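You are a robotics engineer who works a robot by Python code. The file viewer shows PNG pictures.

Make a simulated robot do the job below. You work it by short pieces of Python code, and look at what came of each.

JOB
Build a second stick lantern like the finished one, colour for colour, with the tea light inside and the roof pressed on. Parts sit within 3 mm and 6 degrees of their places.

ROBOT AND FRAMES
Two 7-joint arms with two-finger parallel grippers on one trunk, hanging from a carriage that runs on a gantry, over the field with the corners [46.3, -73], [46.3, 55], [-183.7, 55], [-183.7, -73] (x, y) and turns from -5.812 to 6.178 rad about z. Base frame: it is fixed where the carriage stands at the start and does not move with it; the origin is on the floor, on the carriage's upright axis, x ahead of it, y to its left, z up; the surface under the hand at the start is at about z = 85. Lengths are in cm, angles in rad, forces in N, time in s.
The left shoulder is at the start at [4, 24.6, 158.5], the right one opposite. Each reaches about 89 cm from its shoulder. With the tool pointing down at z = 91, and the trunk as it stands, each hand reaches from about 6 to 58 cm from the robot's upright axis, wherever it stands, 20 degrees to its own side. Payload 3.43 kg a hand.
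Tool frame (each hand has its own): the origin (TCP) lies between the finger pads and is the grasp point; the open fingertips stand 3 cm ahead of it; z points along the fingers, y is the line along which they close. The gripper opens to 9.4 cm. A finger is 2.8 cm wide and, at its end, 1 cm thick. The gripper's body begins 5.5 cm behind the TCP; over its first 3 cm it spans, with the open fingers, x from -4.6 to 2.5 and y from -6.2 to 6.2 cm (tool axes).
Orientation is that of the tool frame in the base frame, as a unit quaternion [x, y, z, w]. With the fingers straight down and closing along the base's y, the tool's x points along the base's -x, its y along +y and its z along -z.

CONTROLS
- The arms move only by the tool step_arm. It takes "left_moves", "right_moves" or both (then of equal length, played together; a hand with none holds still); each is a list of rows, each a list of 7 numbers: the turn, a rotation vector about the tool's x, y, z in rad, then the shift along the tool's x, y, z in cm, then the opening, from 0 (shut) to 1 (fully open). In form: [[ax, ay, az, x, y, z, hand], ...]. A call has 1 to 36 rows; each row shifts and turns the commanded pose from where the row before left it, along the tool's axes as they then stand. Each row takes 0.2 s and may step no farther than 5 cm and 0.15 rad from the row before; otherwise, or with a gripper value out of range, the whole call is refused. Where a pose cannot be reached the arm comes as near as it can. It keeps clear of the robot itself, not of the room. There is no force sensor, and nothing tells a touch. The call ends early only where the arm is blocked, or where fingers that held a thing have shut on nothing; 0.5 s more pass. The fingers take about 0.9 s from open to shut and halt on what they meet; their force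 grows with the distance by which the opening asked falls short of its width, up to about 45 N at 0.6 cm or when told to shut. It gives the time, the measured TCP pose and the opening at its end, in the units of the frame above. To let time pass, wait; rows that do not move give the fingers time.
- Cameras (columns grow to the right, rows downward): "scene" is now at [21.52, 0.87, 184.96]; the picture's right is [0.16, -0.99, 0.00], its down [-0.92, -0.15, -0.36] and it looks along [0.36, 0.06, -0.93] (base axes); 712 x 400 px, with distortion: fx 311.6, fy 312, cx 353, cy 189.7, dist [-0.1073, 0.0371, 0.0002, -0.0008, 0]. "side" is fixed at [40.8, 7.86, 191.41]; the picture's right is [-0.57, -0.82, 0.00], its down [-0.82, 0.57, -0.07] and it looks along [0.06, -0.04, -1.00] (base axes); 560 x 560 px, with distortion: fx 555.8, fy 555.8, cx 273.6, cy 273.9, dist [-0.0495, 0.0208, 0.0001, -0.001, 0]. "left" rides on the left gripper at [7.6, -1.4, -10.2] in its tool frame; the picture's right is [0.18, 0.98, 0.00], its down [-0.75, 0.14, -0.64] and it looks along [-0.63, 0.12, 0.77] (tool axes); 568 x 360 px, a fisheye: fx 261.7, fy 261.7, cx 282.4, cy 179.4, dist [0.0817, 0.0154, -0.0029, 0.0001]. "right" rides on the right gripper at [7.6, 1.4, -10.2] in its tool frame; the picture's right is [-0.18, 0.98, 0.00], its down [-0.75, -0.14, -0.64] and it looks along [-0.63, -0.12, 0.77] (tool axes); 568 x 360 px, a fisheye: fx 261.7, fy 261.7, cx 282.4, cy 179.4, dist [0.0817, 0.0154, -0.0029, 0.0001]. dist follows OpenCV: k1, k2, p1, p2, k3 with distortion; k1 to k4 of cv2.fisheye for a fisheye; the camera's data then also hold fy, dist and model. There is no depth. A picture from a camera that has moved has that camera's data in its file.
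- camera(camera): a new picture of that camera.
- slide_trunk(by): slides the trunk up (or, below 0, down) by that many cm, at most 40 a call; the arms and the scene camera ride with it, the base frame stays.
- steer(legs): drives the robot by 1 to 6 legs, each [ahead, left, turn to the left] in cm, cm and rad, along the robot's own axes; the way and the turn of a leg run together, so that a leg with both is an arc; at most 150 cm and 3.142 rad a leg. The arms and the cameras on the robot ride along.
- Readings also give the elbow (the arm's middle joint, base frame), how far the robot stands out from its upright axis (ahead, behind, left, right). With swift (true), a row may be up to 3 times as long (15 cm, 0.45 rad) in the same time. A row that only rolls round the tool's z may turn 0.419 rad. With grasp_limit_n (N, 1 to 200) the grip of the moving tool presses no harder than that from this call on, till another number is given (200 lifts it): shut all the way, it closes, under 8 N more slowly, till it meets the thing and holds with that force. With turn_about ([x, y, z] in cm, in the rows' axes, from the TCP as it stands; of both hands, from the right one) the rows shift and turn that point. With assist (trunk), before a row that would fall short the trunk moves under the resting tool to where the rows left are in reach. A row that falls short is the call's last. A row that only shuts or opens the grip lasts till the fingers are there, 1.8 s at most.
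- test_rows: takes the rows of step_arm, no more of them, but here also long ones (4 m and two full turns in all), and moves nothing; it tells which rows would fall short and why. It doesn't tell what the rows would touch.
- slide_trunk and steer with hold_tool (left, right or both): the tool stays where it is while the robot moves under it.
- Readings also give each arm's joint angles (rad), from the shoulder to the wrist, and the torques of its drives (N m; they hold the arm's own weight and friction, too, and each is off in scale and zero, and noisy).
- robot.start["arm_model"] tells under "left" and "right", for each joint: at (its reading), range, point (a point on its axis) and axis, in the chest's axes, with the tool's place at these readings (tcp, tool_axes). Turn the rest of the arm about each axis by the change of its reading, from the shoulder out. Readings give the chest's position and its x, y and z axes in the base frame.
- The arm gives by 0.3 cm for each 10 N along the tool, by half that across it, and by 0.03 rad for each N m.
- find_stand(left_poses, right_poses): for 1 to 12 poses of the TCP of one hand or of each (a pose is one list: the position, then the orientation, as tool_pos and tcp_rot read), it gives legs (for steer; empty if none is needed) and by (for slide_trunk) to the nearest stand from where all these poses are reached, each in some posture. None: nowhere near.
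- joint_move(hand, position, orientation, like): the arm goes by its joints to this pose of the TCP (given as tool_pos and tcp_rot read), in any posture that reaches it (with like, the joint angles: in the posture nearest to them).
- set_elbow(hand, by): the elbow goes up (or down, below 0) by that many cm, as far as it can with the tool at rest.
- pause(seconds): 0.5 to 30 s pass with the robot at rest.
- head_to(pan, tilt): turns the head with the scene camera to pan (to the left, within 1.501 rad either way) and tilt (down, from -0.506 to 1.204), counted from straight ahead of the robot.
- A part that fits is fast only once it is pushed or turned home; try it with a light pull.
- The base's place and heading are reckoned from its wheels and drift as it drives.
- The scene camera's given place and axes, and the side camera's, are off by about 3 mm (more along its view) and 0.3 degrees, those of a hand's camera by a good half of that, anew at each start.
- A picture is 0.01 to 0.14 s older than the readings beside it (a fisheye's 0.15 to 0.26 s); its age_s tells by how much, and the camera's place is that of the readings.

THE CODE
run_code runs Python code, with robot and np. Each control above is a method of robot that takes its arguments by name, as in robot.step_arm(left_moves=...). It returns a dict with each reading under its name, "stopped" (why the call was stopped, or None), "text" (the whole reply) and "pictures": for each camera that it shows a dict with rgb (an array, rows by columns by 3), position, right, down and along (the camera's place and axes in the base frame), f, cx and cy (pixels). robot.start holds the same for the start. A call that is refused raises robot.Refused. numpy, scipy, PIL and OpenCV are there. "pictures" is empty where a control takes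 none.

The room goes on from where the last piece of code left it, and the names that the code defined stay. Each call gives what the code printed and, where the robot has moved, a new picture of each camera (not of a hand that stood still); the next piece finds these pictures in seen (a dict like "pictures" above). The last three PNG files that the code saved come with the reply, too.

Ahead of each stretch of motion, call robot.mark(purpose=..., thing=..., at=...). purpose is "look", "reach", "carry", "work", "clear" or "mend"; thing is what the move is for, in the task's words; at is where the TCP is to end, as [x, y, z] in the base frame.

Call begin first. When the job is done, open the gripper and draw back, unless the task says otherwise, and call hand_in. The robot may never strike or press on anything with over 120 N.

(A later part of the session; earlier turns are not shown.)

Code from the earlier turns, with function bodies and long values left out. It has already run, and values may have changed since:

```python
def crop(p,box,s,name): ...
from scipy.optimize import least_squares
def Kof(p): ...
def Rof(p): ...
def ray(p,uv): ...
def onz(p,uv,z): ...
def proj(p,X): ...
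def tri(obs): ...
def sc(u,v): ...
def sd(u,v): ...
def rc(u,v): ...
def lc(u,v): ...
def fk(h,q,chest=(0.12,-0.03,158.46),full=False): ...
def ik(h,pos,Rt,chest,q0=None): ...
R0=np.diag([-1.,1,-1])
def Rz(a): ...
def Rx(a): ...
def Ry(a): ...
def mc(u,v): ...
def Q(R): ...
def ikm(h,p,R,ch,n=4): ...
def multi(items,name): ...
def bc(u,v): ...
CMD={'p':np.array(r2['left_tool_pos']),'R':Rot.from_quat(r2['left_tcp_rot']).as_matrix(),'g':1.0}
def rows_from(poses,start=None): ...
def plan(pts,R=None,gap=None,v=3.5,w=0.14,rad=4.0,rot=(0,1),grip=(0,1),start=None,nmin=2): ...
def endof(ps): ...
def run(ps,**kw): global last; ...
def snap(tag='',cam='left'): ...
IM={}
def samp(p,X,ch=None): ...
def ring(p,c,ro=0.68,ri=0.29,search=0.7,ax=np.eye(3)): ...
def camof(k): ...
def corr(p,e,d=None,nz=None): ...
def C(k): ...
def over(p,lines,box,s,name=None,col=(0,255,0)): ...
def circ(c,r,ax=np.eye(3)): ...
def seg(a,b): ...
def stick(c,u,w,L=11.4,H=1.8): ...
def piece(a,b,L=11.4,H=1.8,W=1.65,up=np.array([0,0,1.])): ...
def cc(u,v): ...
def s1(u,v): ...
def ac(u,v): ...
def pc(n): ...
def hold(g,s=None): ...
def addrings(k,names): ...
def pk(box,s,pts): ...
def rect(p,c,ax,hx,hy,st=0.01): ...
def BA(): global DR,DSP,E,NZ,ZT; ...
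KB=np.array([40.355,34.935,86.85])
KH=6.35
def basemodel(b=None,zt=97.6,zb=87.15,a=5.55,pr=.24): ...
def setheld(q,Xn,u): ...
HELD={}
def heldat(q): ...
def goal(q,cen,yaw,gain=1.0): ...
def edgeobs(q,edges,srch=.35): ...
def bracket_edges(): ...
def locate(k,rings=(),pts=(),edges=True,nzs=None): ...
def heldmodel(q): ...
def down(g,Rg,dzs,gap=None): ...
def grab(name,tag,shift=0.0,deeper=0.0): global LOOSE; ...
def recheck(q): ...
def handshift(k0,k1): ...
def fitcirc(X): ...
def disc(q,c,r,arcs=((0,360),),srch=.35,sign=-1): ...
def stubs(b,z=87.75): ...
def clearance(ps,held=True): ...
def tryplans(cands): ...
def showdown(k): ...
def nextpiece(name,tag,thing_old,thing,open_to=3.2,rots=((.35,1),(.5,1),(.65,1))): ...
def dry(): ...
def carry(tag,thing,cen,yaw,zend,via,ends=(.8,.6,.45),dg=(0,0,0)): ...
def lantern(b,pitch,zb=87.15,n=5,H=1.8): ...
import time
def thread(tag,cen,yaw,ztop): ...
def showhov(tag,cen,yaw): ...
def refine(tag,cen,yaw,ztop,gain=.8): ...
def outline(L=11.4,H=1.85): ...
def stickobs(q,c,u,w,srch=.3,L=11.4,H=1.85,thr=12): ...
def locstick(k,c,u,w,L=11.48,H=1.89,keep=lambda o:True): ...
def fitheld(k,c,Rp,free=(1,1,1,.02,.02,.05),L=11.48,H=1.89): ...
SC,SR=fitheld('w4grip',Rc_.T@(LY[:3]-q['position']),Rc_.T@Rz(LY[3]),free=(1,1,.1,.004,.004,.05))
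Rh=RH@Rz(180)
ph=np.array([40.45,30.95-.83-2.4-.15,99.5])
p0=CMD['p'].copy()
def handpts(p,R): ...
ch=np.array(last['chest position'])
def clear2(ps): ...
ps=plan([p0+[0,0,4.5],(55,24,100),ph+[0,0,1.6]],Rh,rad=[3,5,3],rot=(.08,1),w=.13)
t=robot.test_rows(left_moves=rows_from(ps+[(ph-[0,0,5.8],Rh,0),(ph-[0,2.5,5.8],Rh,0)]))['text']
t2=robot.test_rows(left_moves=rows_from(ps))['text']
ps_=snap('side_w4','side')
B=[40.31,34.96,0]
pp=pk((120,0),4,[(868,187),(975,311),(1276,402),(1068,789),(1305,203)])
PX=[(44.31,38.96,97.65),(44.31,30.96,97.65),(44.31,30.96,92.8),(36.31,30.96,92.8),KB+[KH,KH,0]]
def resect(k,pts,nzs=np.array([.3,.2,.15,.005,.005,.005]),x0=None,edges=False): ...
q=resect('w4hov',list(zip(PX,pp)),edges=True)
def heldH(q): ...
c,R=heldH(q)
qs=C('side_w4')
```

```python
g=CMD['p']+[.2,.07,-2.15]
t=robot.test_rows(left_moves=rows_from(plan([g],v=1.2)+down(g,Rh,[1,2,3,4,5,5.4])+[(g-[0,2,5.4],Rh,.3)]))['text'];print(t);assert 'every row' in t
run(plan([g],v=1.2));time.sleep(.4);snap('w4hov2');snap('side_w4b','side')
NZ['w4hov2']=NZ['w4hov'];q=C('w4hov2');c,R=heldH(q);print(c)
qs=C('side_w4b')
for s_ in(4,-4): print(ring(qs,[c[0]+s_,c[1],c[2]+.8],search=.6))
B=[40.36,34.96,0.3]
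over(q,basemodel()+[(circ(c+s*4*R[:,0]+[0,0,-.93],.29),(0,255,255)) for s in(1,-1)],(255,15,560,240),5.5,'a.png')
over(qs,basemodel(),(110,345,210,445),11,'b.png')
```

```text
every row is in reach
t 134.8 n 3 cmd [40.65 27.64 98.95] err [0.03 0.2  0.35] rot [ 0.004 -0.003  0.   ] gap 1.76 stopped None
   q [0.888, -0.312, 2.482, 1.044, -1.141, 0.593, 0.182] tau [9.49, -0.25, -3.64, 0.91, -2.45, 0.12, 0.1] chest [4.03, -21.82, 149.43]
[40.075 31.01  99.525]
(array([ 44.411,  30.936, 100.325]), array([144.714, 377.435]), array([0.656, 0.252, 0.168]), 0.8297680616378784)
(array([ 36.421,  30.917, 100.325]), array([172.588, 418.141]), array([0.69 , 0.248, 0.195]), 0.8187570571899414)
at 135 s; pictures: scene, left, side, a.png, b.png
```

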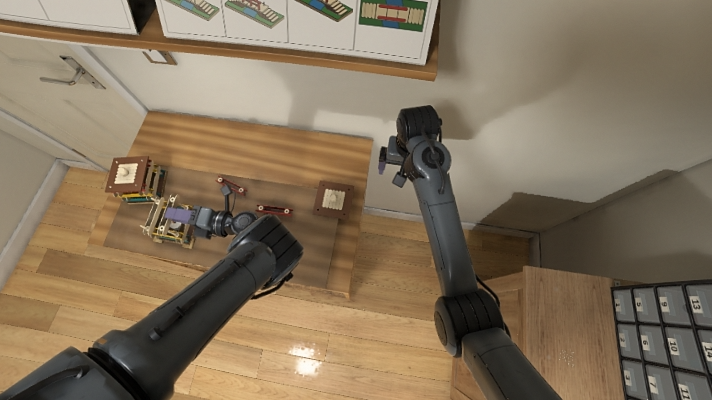

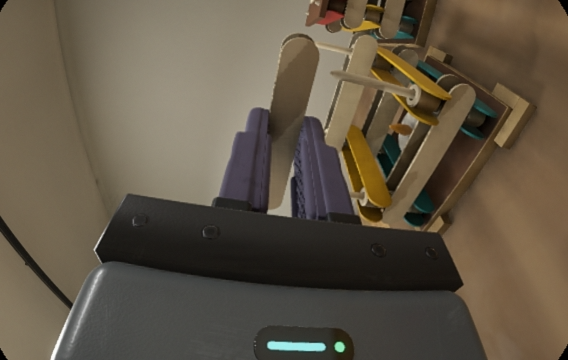

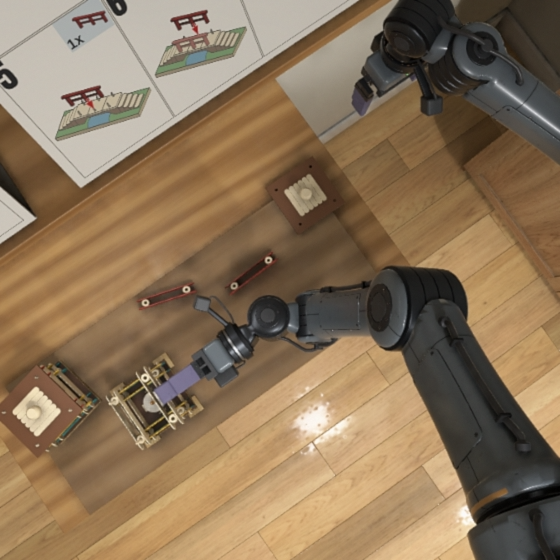

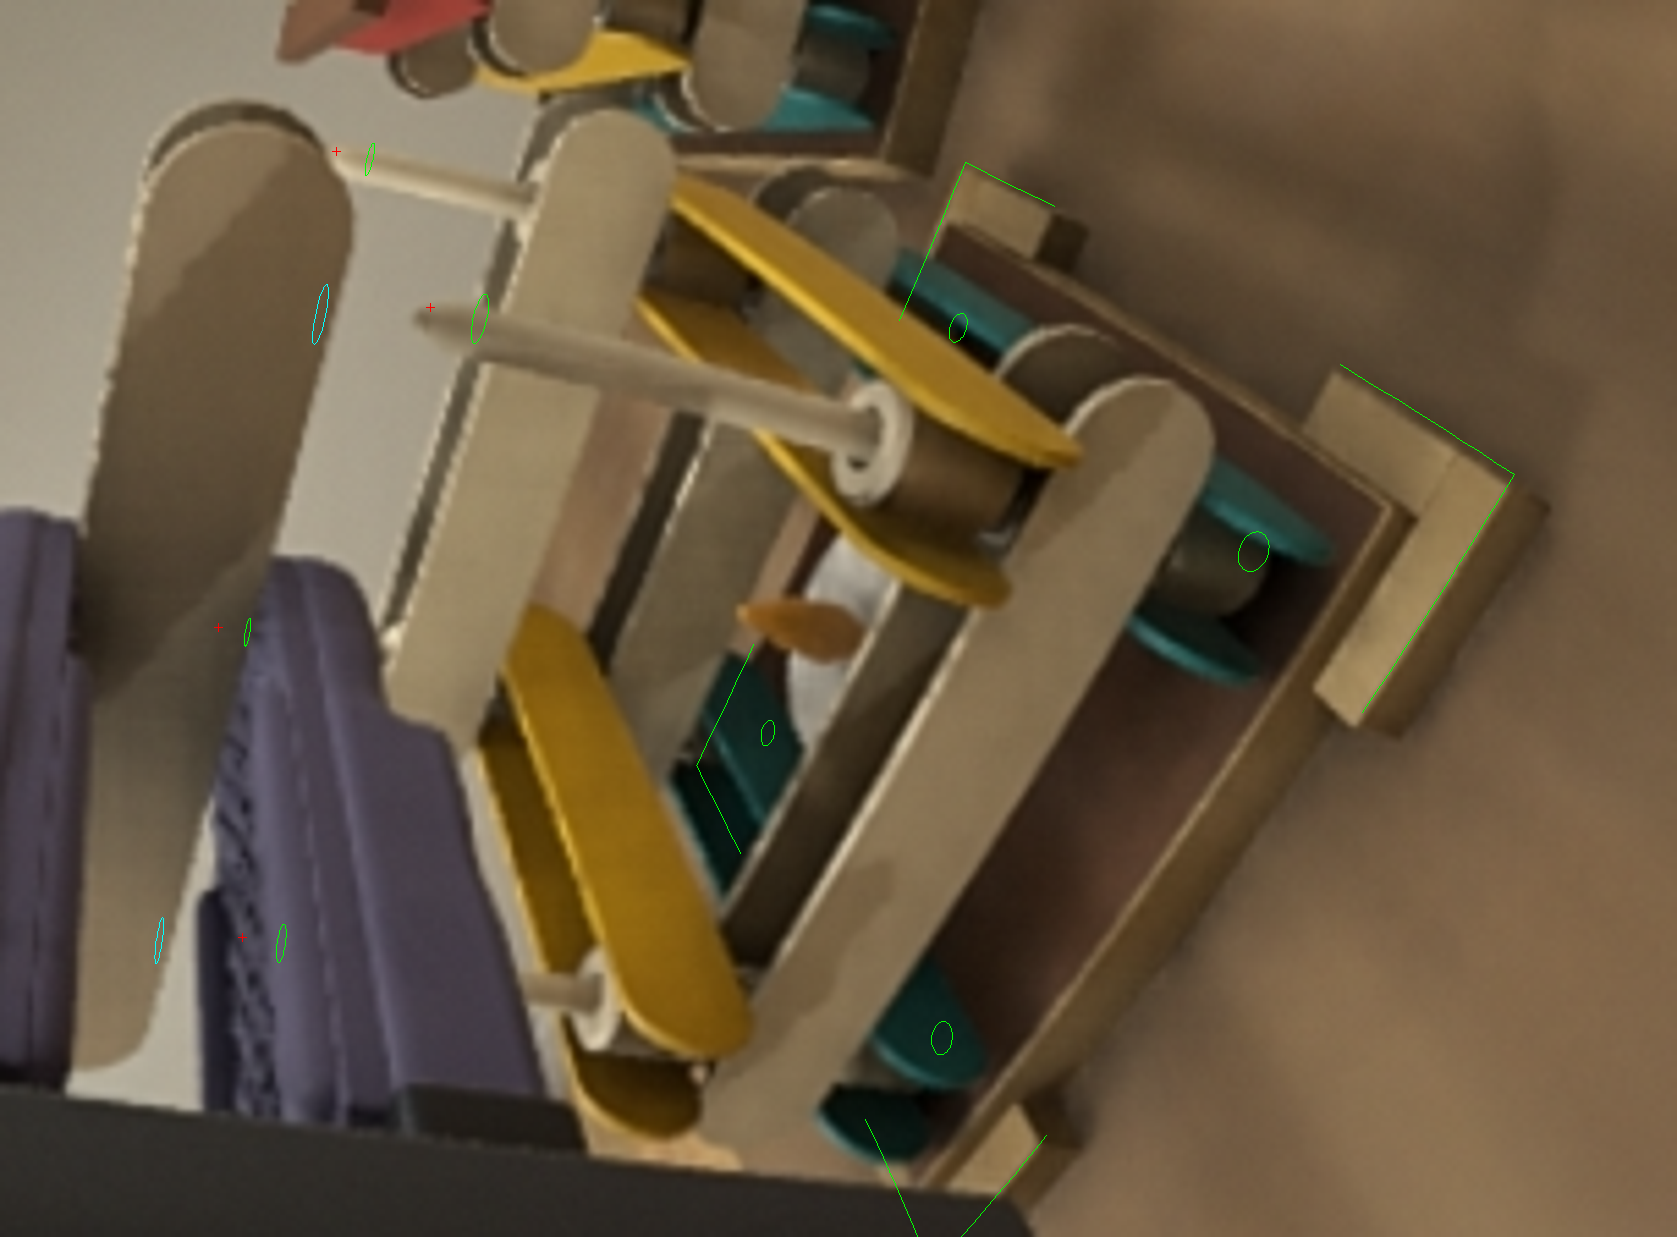

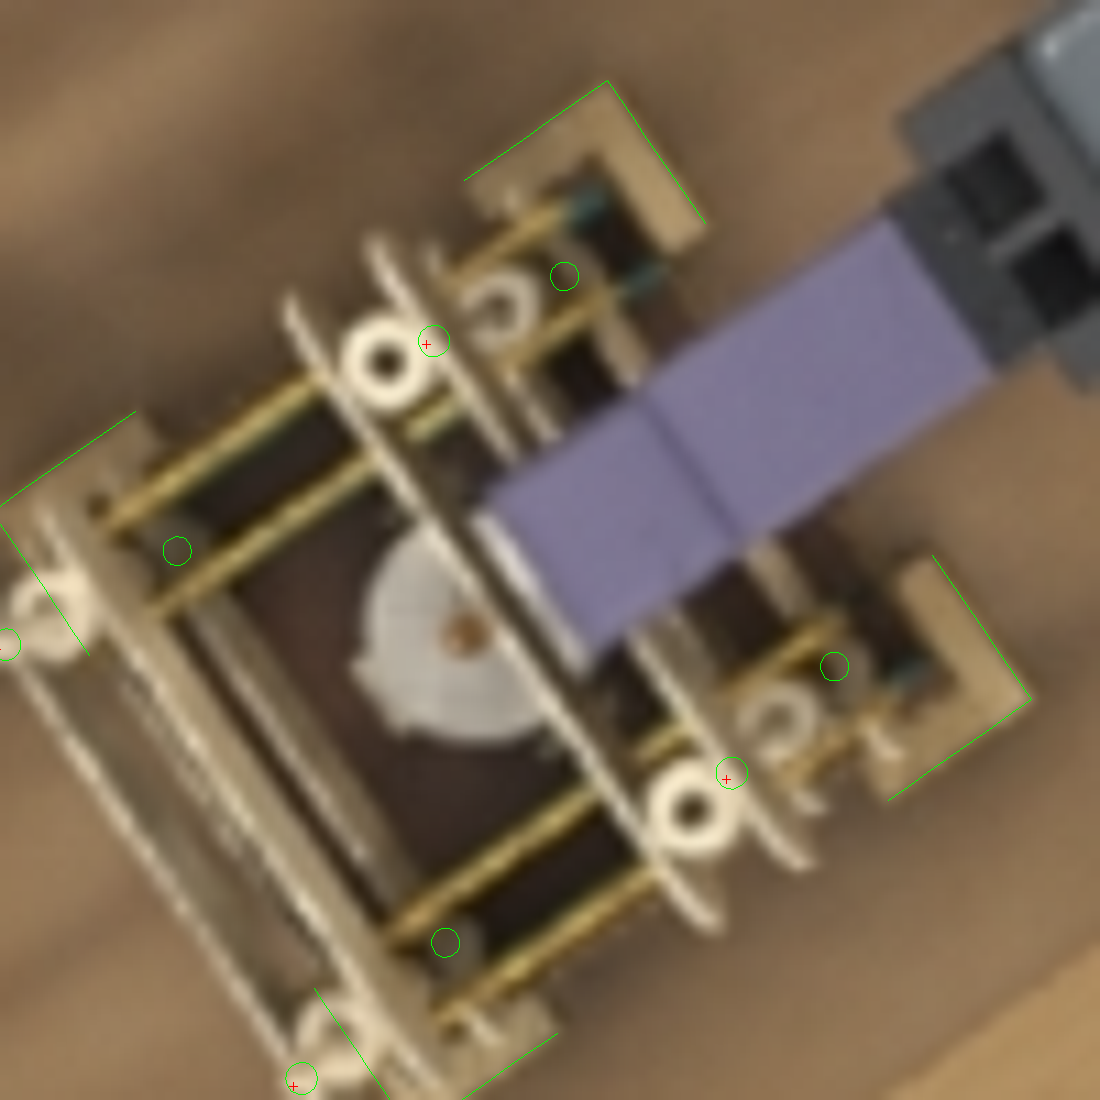

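```python
g=CMD['p']+[.05,.01,0]
run(down(g,Rh,[.25,.5,.75,1.0,1.3,1.7,2.2,2.8]));time.sleep(.3);snap('w4in');snap('side_w4c','side')
multi([(IM['w4hov2'],(255,15,400,230),5),(IM['w4in'],(255,15,400,230),5)],'a.png');crop(IM['side_w4c'],(110,345,210,445),9,'b.png')
```

```text
t 136.9 n 8 cmd [40.7  27.65 96.15] err [0.02 0.15 0.28] rot [ 0.004 -0.001  0.001] gap 1.76 stopped None
   q [0.754, -0.269, 2.37, 0.833, -1.145, 0.709, 0.127] tau [8.43, -0.55, -3.69, -0.31, -2.43, -0.37, 0.05] chest [4.01, -21.84, 149.43]
at 137 s; pictures: scene, left, side, a.png, b.png
```

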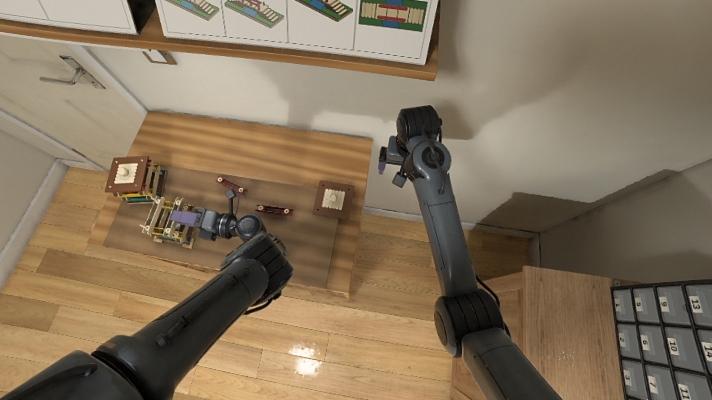

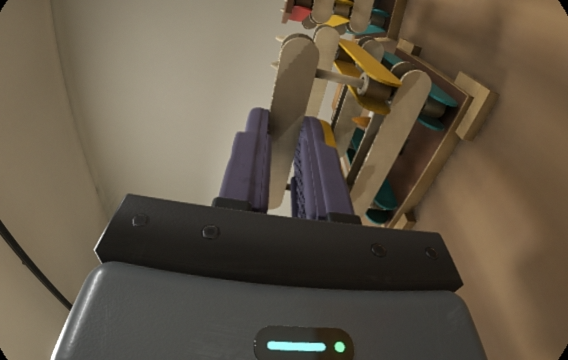

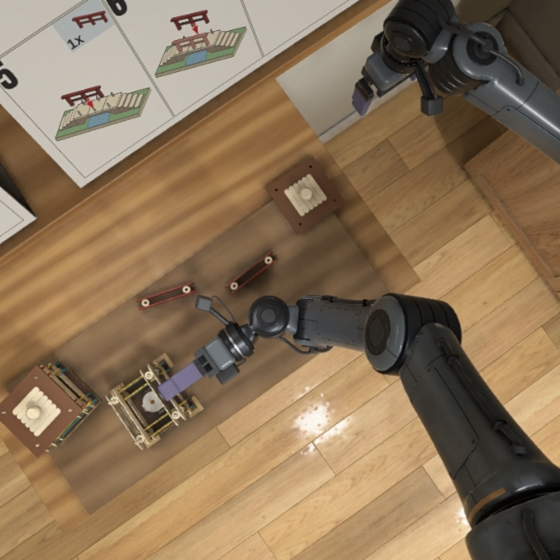

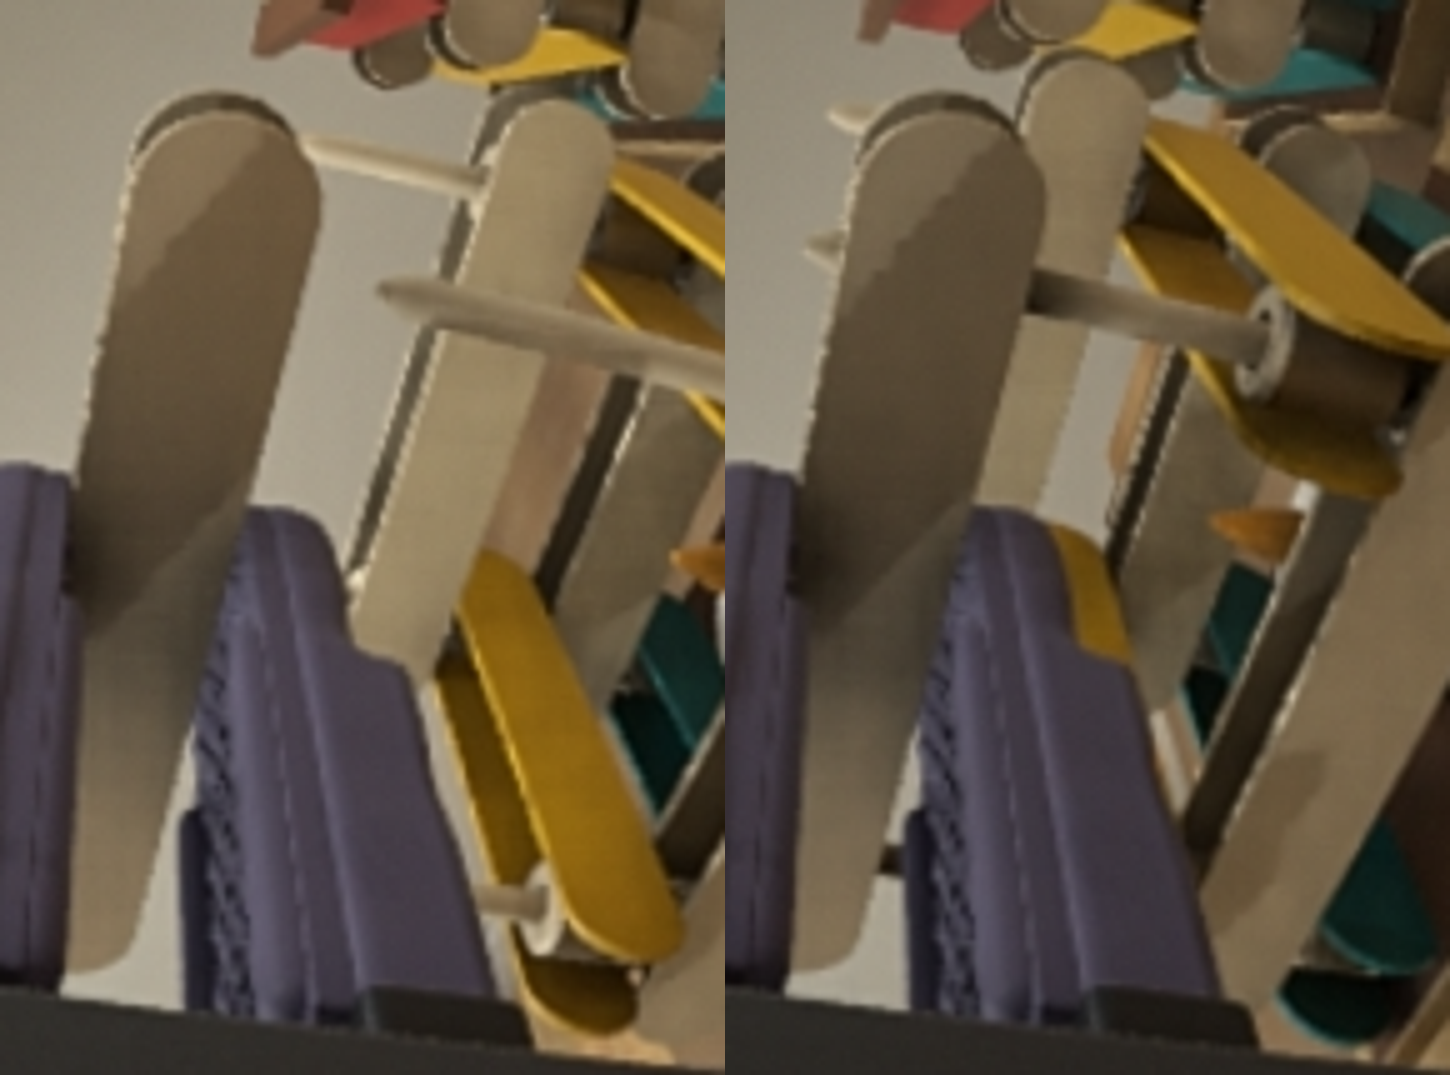

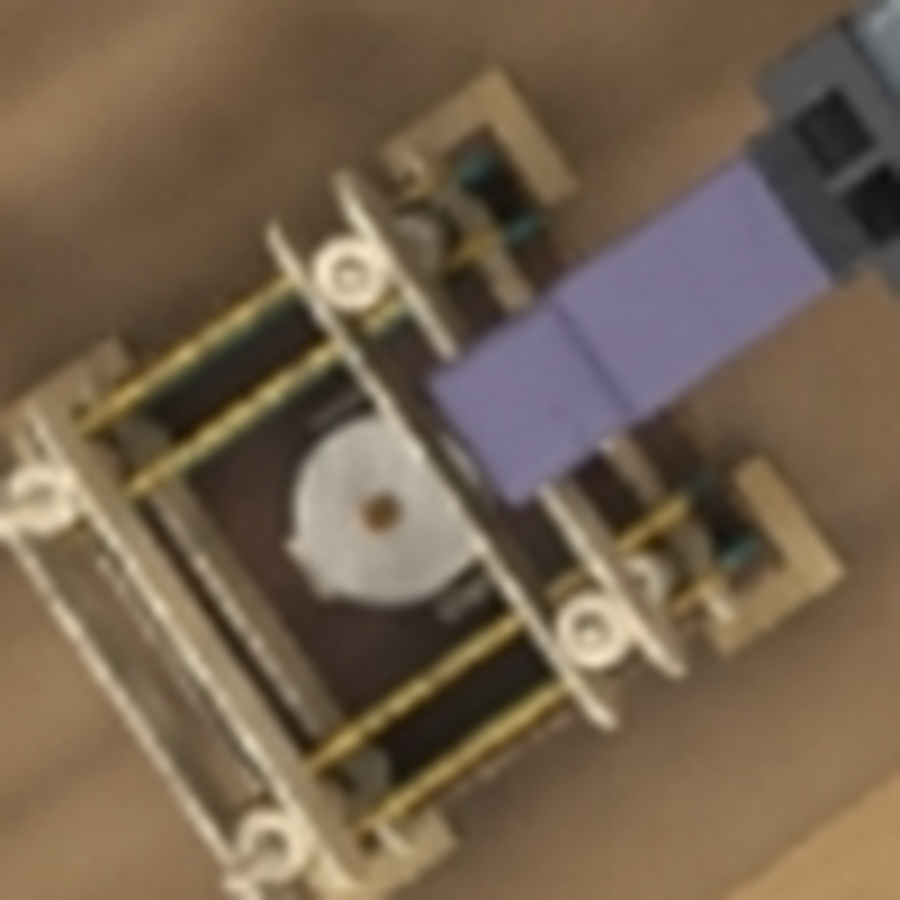

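```python
run(plan([CMD['p']+[0,0,-2.8]],v=1.1));time.sleep(.3);snap('w4down')
crop(IM['w4down'],(210,0,480,230),5,'a.png')
c,yaw,u=pc('red1');tg=c-1.2*u+[.1,0,0];tg[2]=89.6;p0=CMD['p'].copy();h=hold(2.5)
cands=[plan([p0+[0,-2.6,0],p0+[1,-2.6,6],(53,yy,100),tg+[0,0,4.5]],Rz(yaw)@R0,gap=3.6,rad=[1.2,3,4],rot=r,grip=(.3,.6),start=endof(h)) for yy,r in((24,(.17,.93)),(25,(.15,.85)),(26,(.12,.8)))]
ps=tryplans(cands);print(clearance(ps,False))
for p,R,g in ps: print(p,R[:,2],handpts(p,R)[:-4,2].min().round(1))
```

```text
t 138.0 n 4 cmd [40.7  27.65 93.35] err [-0.08  0.19  0.42] rot [ 0.008 -0.003  0.003] gap 1.76 stopped None
   q [0.597, -0.204, 2.164, 0.585, -1.112, 0.911, 0.105] tau [8.02, 0.44, -2.67, -0.63, -1.17, -0.95, 0.18] chest [4.02, -21.82, 149.44]
23 left hand would fall short: row 8, 9, 10, 11, 12, 13, 14 (row 8: joint 2, 3 at its end (1 is at the shoulder); short by 1.1 cm and 0.122 rad; another posture of the arm reaches the last pose; with assist the robot looks for a place from which the rows are in reach)
25 left hand would fall short: row 8, 9, 10, 11, 12 (row 8: joint 2, 3 at its end (1 is at the shoulder); short by 1.0 cm and 0.122 rad; another posture of the arm reaches the last pose; with assist the robot looks for a place from which the rows are in reach)
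26 left hand would fall short: row 7, 8, 9, 10, 11 (row 7: joint 2, 3 at its end (1 is at the shoulder); short by 0.5 cm and 0.052 rad; another posture of the arm reaches the last pose; with assist the robot looks for a place from which the rows are in reach)
Traceback (most recent call last):
  File "code61", line 6, in <module>
    ps=tryplans(cands);print(clearance(ps,False))
  File "code34", line 20, in tryplans
    raise RuntimeError('no plan')
RuntimeError: no plan
at 138 s; pictures: scene, left, side, a.png
```

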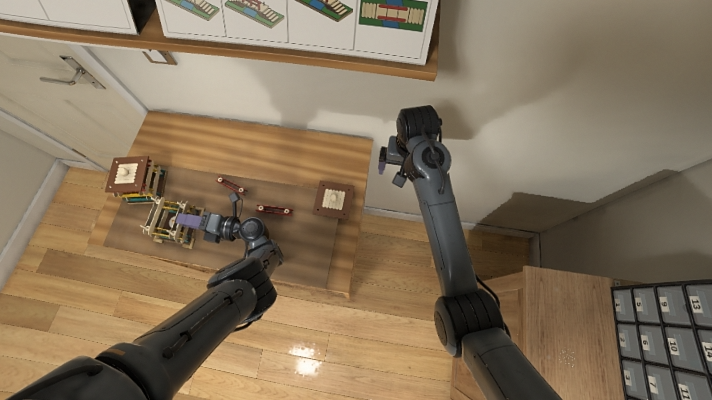

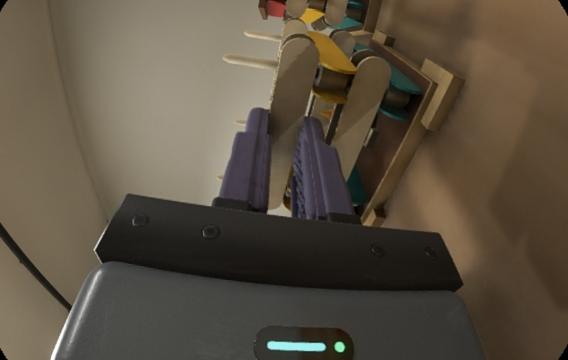

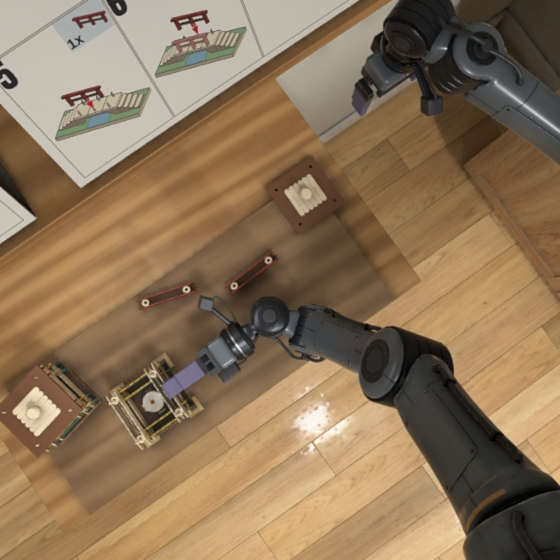

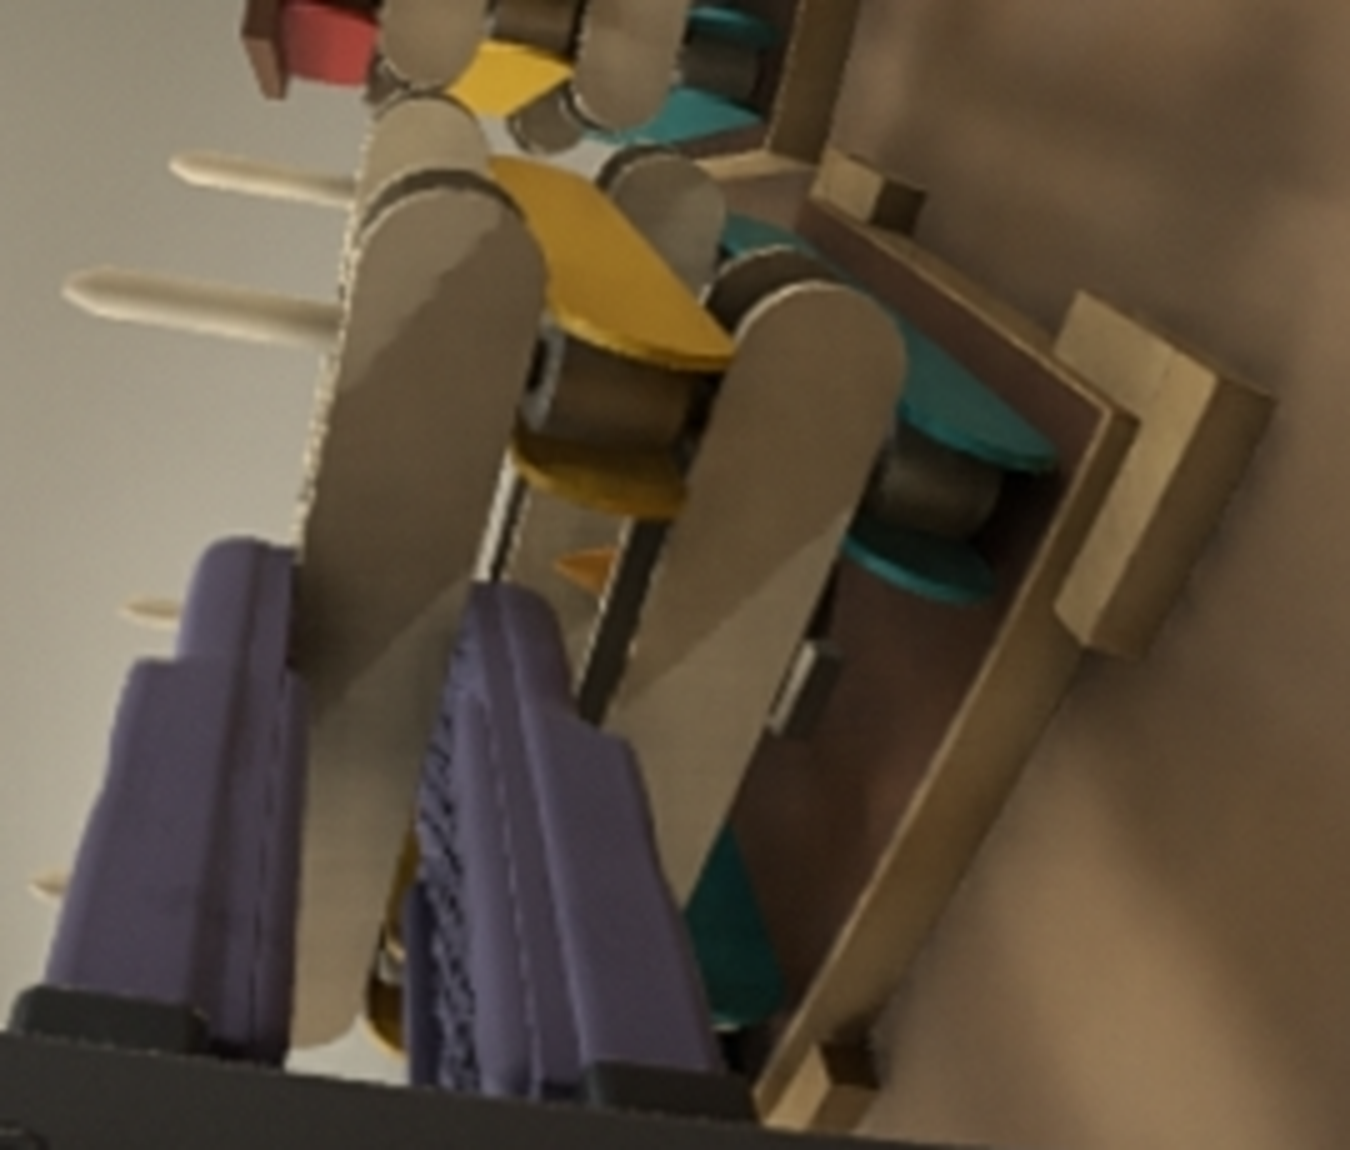

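```python
h=[(p0+[0,0,.12],CMD['R'],2.5/9.4)]+[(p0+[0,0,.12],CMD['R'],2.5/9.4)]*3
cands=[]
for back,up,yy,r in((1.8,4,25,(.12,.9)),(1.8,3,25,(.1,.9)),(1.8,2,25,(.08,.9)),(1.8,5,26,(.15,.9)),(2.2,2,25,(.08,.8))):
    ps=plan([p0+[0,-back,.12],p0+[2,-back,up],(53,yy,98.5),tg+[0,0,4.5]],Rz(yaw)@R0,gap=3.6,rad=[.7,3,4],rot=r,grip=(.3,.6),start=endof(h))
    t=robot.test_rows(left_moves=rows_from(h[:1]+ps))['text']
    ymax=[max((p+R@np.array([x,y,3]))[1] for x in(-1.4,1.4) for y in(-2.6,2.6)).round(1).item() for p,R,g in ps]
    print(back,up,len(ps),t[:60],clearance(ps,False),min(handpts(p,R)[:-4,2].min() for p,R,g in ps).round(1),ymax);cands.append(ps)
```

```text
1.8 4 23 every row is in reach 1.52 88.5 [30.3, 29.4, 28.9, 29.0, 29.3, 29.4, 29.5, 29.5, 29.4, 29.3, 29.1, 28.8, 28.5, 28.1, 27.5, 26.9, 26.4, 25.8, 25.2, 24.6, 24.0, 23.6, 23.4]
1.8 3 22 every row is in reach 1.41 88.5 [30.3, 29.4, 28.9, 29.2, 29.4, 29.5, 29.5, 29.4, 29.3, 29.1, 28.9, 28.6, 28.2, 27.7, 27.0, 26.5, 25.9, 25.3, 24.7, 24.0, 23.6, 23.4]
1.8 2 22 every row is in reach 1.25 88.5 [30.3, 29.4, 29.0, 29.3, 29.4, 29.5, 29.5, 29.4, 29.3, 29.1, 28.8, 28.5, 28.1, 27.6, 26.9, 26.4, 25.8, 25.2, 24.6, 24.0, 23.6, 23.4]
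1.8 5 24 every row is in reach 1.81 88.5 [30.3, 29.4, 28.9, 28.9, 29.1, 29.3, 29.5, 29.6, 29.6, 29.6, 29.6, 29.5, 29.3, 29.1, 28.7, 28.1, 27.4, 26.9, 26.2, 25.5, 24.8, 24.1, 23.6, 23.4]
2.2 2 25 every row is in reach 1.56 88.5 [30.3, 29.5, 28.8, 28.8, 29.0, 29.1, 29.2, 29.1, 29.1, 28.9, 28.8, 28.5, 28.2, 27.9, 27.5, 27.1, 26.9, 26.5, 26.0, 25.5, 25.0, 24.5, 24.0, 23.5, 23.4]
at 138 s; pictures: scene, side
```

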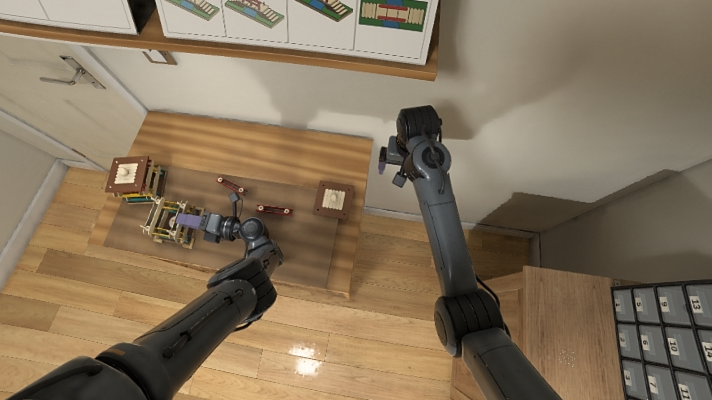

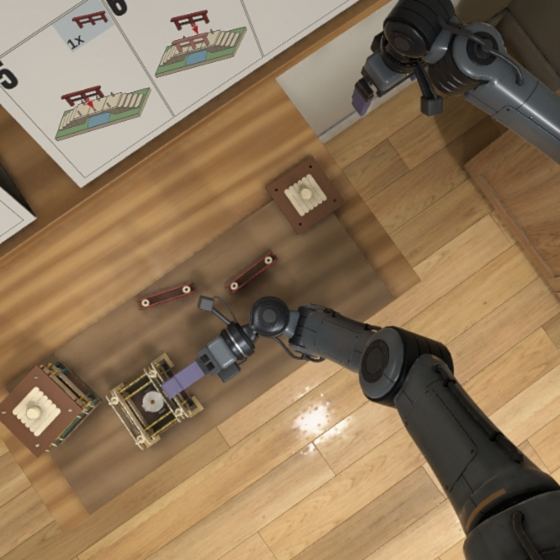

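```python
def clear3(ps):
    boxes=[]
    for i in range(4):
        z0=87.15+1.87*i
        for s in(4,-4):
            hx,hy,cx,cy=(.85,5.75,s,0) if i%2==0 else (5.75,.85,0,s);boxes.append((np.array([B[0]+cx,B[1]+cy,z0+.93]),np.array([hx,hy,.94])))
    out=[]
    for p,R,g in ps:
        g=g*4.7;L=[(x,s*y,z) for x in np.linspace(-1.4,1.4,5) for y in(g,g+.5,g+1.1) for s in(1,-1) for z in(3,2,1,0)]
        X=p+[-.15,.15,.3]+np.array(L)@R.T
        out.append(min(np.linalg.norm(np.maximum(np.abs(X-c)-hh,0),axis=1).min() for c,hh in boxes))
    return np.round(out,1)
best=None
for back,dx,up,yy,r in((2.3,1.5,4,24.5,(.12,.85)),(2.2,1.5,4,25,(.12,.85)),(2.2,1.5,3,25,(.1,.85)),(2.0,1.5,4,25,(.12,.9)),(2.4,2,3,24.5,(.1,.8)),(1.8,2,4,25,(.12,.9))):
    ps=plan([p0+[0,-back,.12],p0+[dx,-back,up],(53,yy,98.5),tg+[0,0,4.5]],Rz(yaw)@R0,gap=3.6,rad=[.7,3,4],rot=r,grip=(.4,.7),start=endof(h))
    t=robot.test_rows(left_moves=rows_from(h[:1]+ps))['text'];cl=clear3(ps);print(t[:50],cl[:12])
    if 'every row' in t and (best is None or cl[2:].min()>best[0]): best=(cl[2:].min(),ps)
assert best[0]>=.5;ps=best[1]
robot.mark(purpose="clear",thing="pale wall piece lying on its side",at=ps[2][0].round(1).tolist())
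run(h+ps[:3]);snap('w4rel')
t=robot.test_rows(left_moves=rows_from(ps[3:]))['text'];print(t);assert 'every row' in t
robot.mark(purpose="reach",thing="first red wall piece",at=tg.round(1).tolist())
run(ps[3:]);time.sleep(.3);snap('r1pre')
crop(IM['w4rel'],(210,0,480,230),5,'a.png')
```

```text
left hand would fall short: row 9, 10, 11 (row 9:  [0.2 0.6 1.5 1.4 1.4 1.6 1.8 2.  2.1 2.3 2.4 2.6]
left hand would fall short: row 9, 10 (row 9: join [0.2 0.6 1.4 1.3 1.3 1.5 1.7 1.8 2.  2.1 2.2 2.3]
every row is in reach [0.2 0.6 1.4 1.3 1.3 1.5 1.6 1.7 1.8 2.  2.1 2.3]
left hand would fall short: row 9 (row 9: joint 2, [0.2 0.6 1.3 1.1 1.2 1.4 1.5 1.7 1.9 2.  2.1 2.3]
left hand would fall short: row 10 (row 10: joint  [0.2 0.5 1.3 1.4 1.4 1.6 1.7 1.8 2.  2.1 2.3 2.5]
every row is in reach [0.2 0.6 1.1 0.9 0.9 1.2 1.4 1.5 1.7 1.9 2.  2.2]
t 139.9 n 7 cmd [40.805 25.58  93.671] err [0.025 0.21  0.279] rot [ 0.004 -0.001 -0.002] gap 2.45 stopped None
   q [0.614, -0.241, 2.204, 0.609, -1.159, 0.885, 0.068] tau [7.86, 0.09, -2.54, -0.3, -2.28, 0.1, 0.05] chest [4.03, -21.81, 149.49]
every row is in reach
t 144.3 n 21 cmd [54.906 21.276 94.1  ] err [0.014 0.244 0.29 ] rot [-0.003  0.    -0.   ] gap 3.55 stopped None
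   q [1.278, -0.033, 2.157, 0.981, 0.918, 0.061, -1.354] tau [13.67, 2.19, -4.71, -1.03, 0.04, -0.03, 0.07] chest [3.95, -21.83, 149.59]
at 144 s; pictures: scene, left, side, a.png
```

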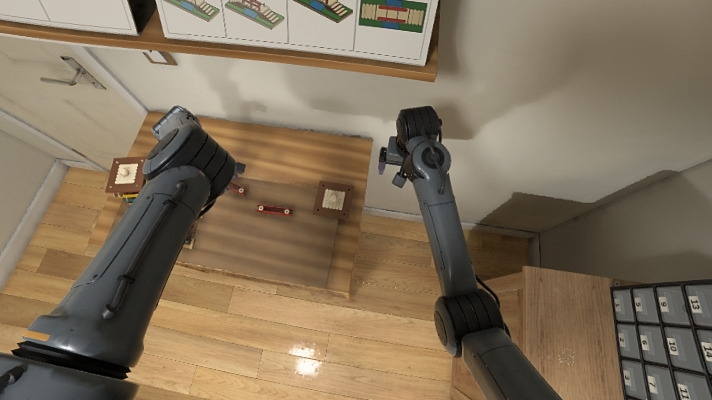

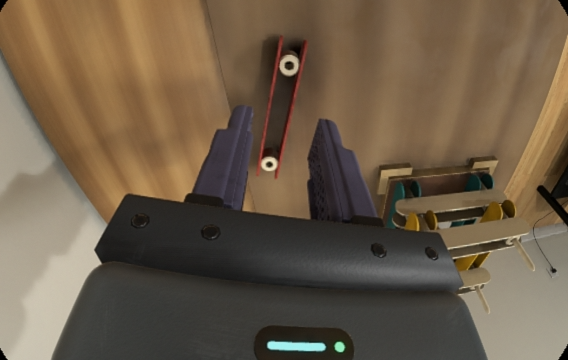

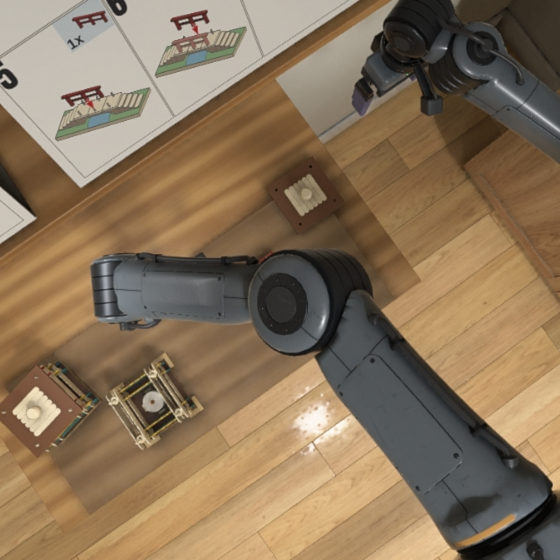

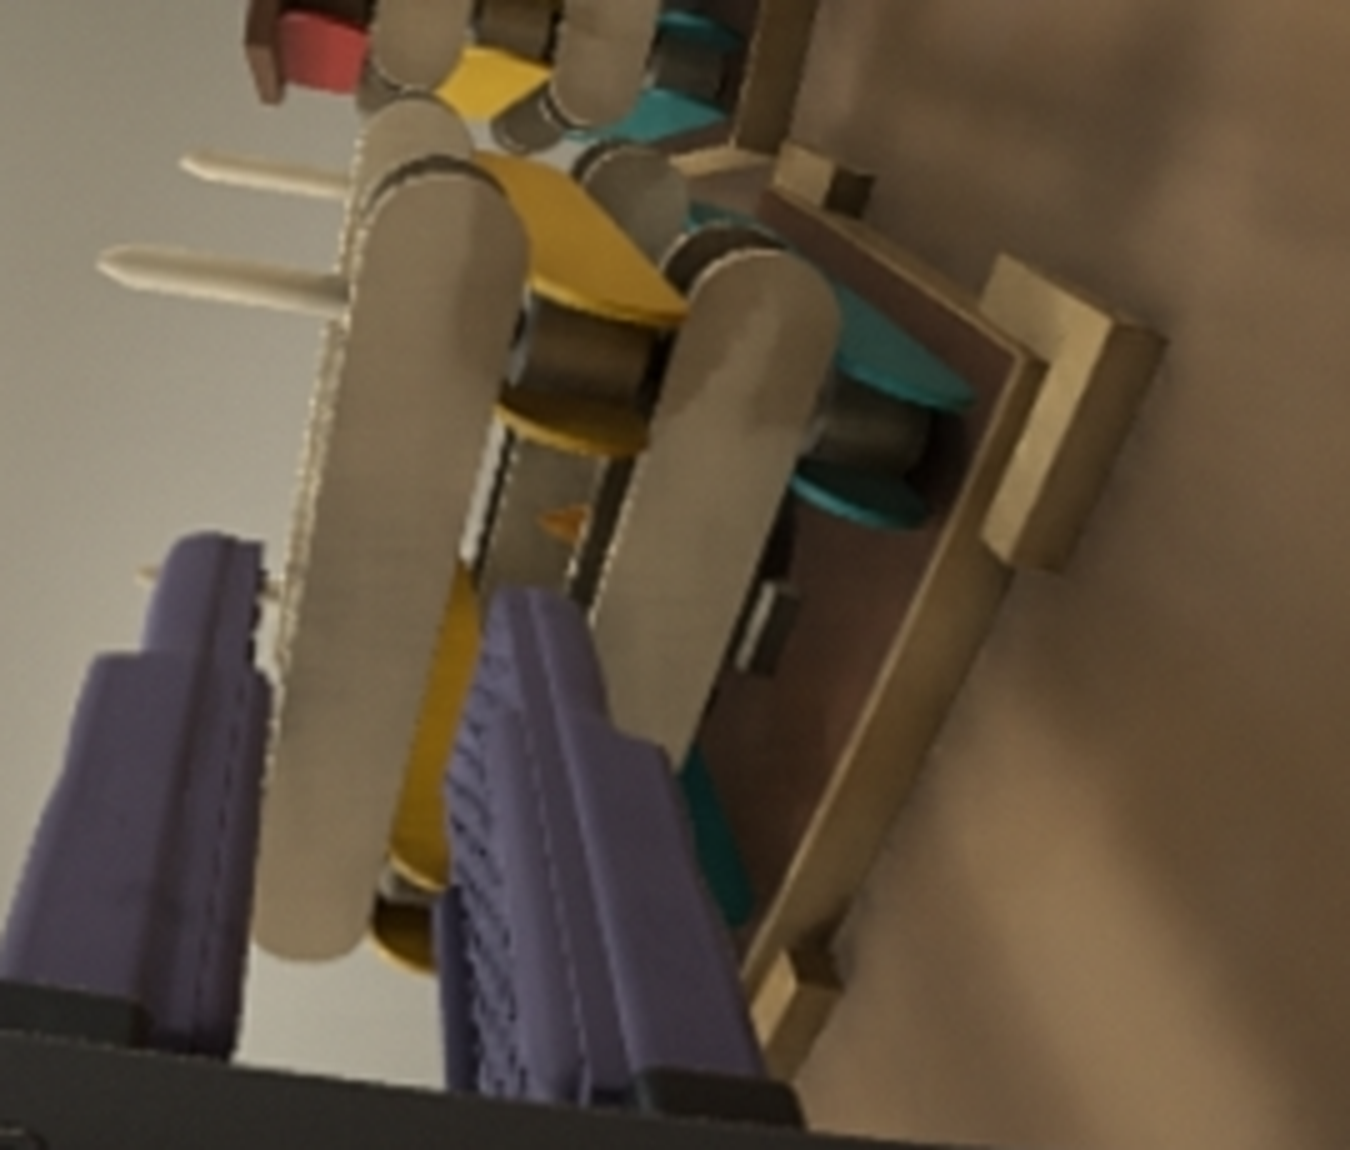

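```python
def carry90(tag,thing,cen,zend,via):
    g,Rg=goal(C(tag+'grip'),np.array([*cen,100.15]),90);p0=CMD['p'];print(g)
    g[0]=cen[0]+.08;g[1]=cen[1]-(1.33-(97-HELD['uv'][1])*.025);print(g)
    robot.mark(purpose="carry",thing=thing,at=[round(g[0],1),round(g[1],1),zend])
    zc=g[2]+.6
    ps=tryplans([plan([p0+[0,0,h],(*via,zc),(g[0],g[1]-2.5,zc),g],Rg,rad=[3,4,2],rot=(.1,.8)) for h in(6,4,3)])
    cl=clearance(ps);print('clear',cl);assert cl>.45
    run(ps);showhov(tag,cen,90)
t=robot.test_rows(left_moves=rows_from(plan([CMD['p']+[0,-.1,-4.7]],v=2.5)))['text'];print(t);assert 'every row' in t
grab('red1','r1',deeper=.2)
B=[40.36,34.95,0]
carry90('r1','first red wall piece',(44.36,34.95),98.3,(50,25))
```

```text
every row is in reach
locate r1pre 0 edges ['red1+', 'red1-'] nz [-0.115  0.091 -0.014] [0.762 1.721 2.834] rms 0.79
seen vs map [0.005 0.02  0.   ] [ 0.005 -0.036  0.   ]
held centre [55.109 22.62  92.452] off [-0.047  0.196  4.704] yaw off 0.18 pitch -0.18
grip at [54.949 21.081 89.396]
t 147.3 n 5 cmd [54.949 21.081 89.4  ] err [0.011 0.169 0.16 ] rot [-0.003  0.     0.003] gap 1.65 stopped None
   q [1.162, 0.045, 2.201, 0.761, 0.86, 0.108, -1.278] tau [13.09, 2.5, -4.15, -1.63, 0.08, 0.05, 0.05] chest [3.95, -21.83, 149.59]
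locate r1grip 0 edges [] nz [0. 0. 0.] [0. 0. 0.] rms None
near ring [ 0.158 -0.089  0.   ] [292.49   95.757] [0.652 0.295 0.064] 0.9271023869514465
{'n': array([ 0.495, -4.102, 12.5  ]), 'u': array([-0.185,  0.752,  0.633]), 'uv': array([292.49 ,  95.757])}
held centre [55.315 22.333 87.733] off [ 10.955 -12.617 -12.417] yaw off -16.98 pitch -0.23
[ 44.375  33.646 101.817]
[ 44.44   33.651 101.817]
9 every row is in reach
clear 0.62
t 149.6 n 9 cmd [ 44.44   33.651 101.817] err [0.06  0.309 0.123] rot [ 0.    -0.    -0.006] gap 1.63 stopped None
   q [1.415, 0.119, 2.082, 1.354, 1.059, -0.051, -1.508] tau [12.16, 1.4, -6.48, 0.03, 0.02, -0.1, 0.04] chest [4.0, -21.89, 149.48]
locate r1hov 24 edges [] nz [-0.006  0.063  0.005] [ 1.129  0.092 -0.399] rms 0.44
held centre [ 44.429  35.07  100.062] off [0.069 0.12  0.062] yaw off -0.49 pitch -0.2
ring moved in hand [0.005 0.007 0.   ] [-0.129  0.12 ] [0.639 0.297 0.064]
far ring [-816.814 -126.35     0.   ] [826.37  825.992   0.132] 0.45909398794174194
at 150 s; pictures: scene, left, side, a.png
```

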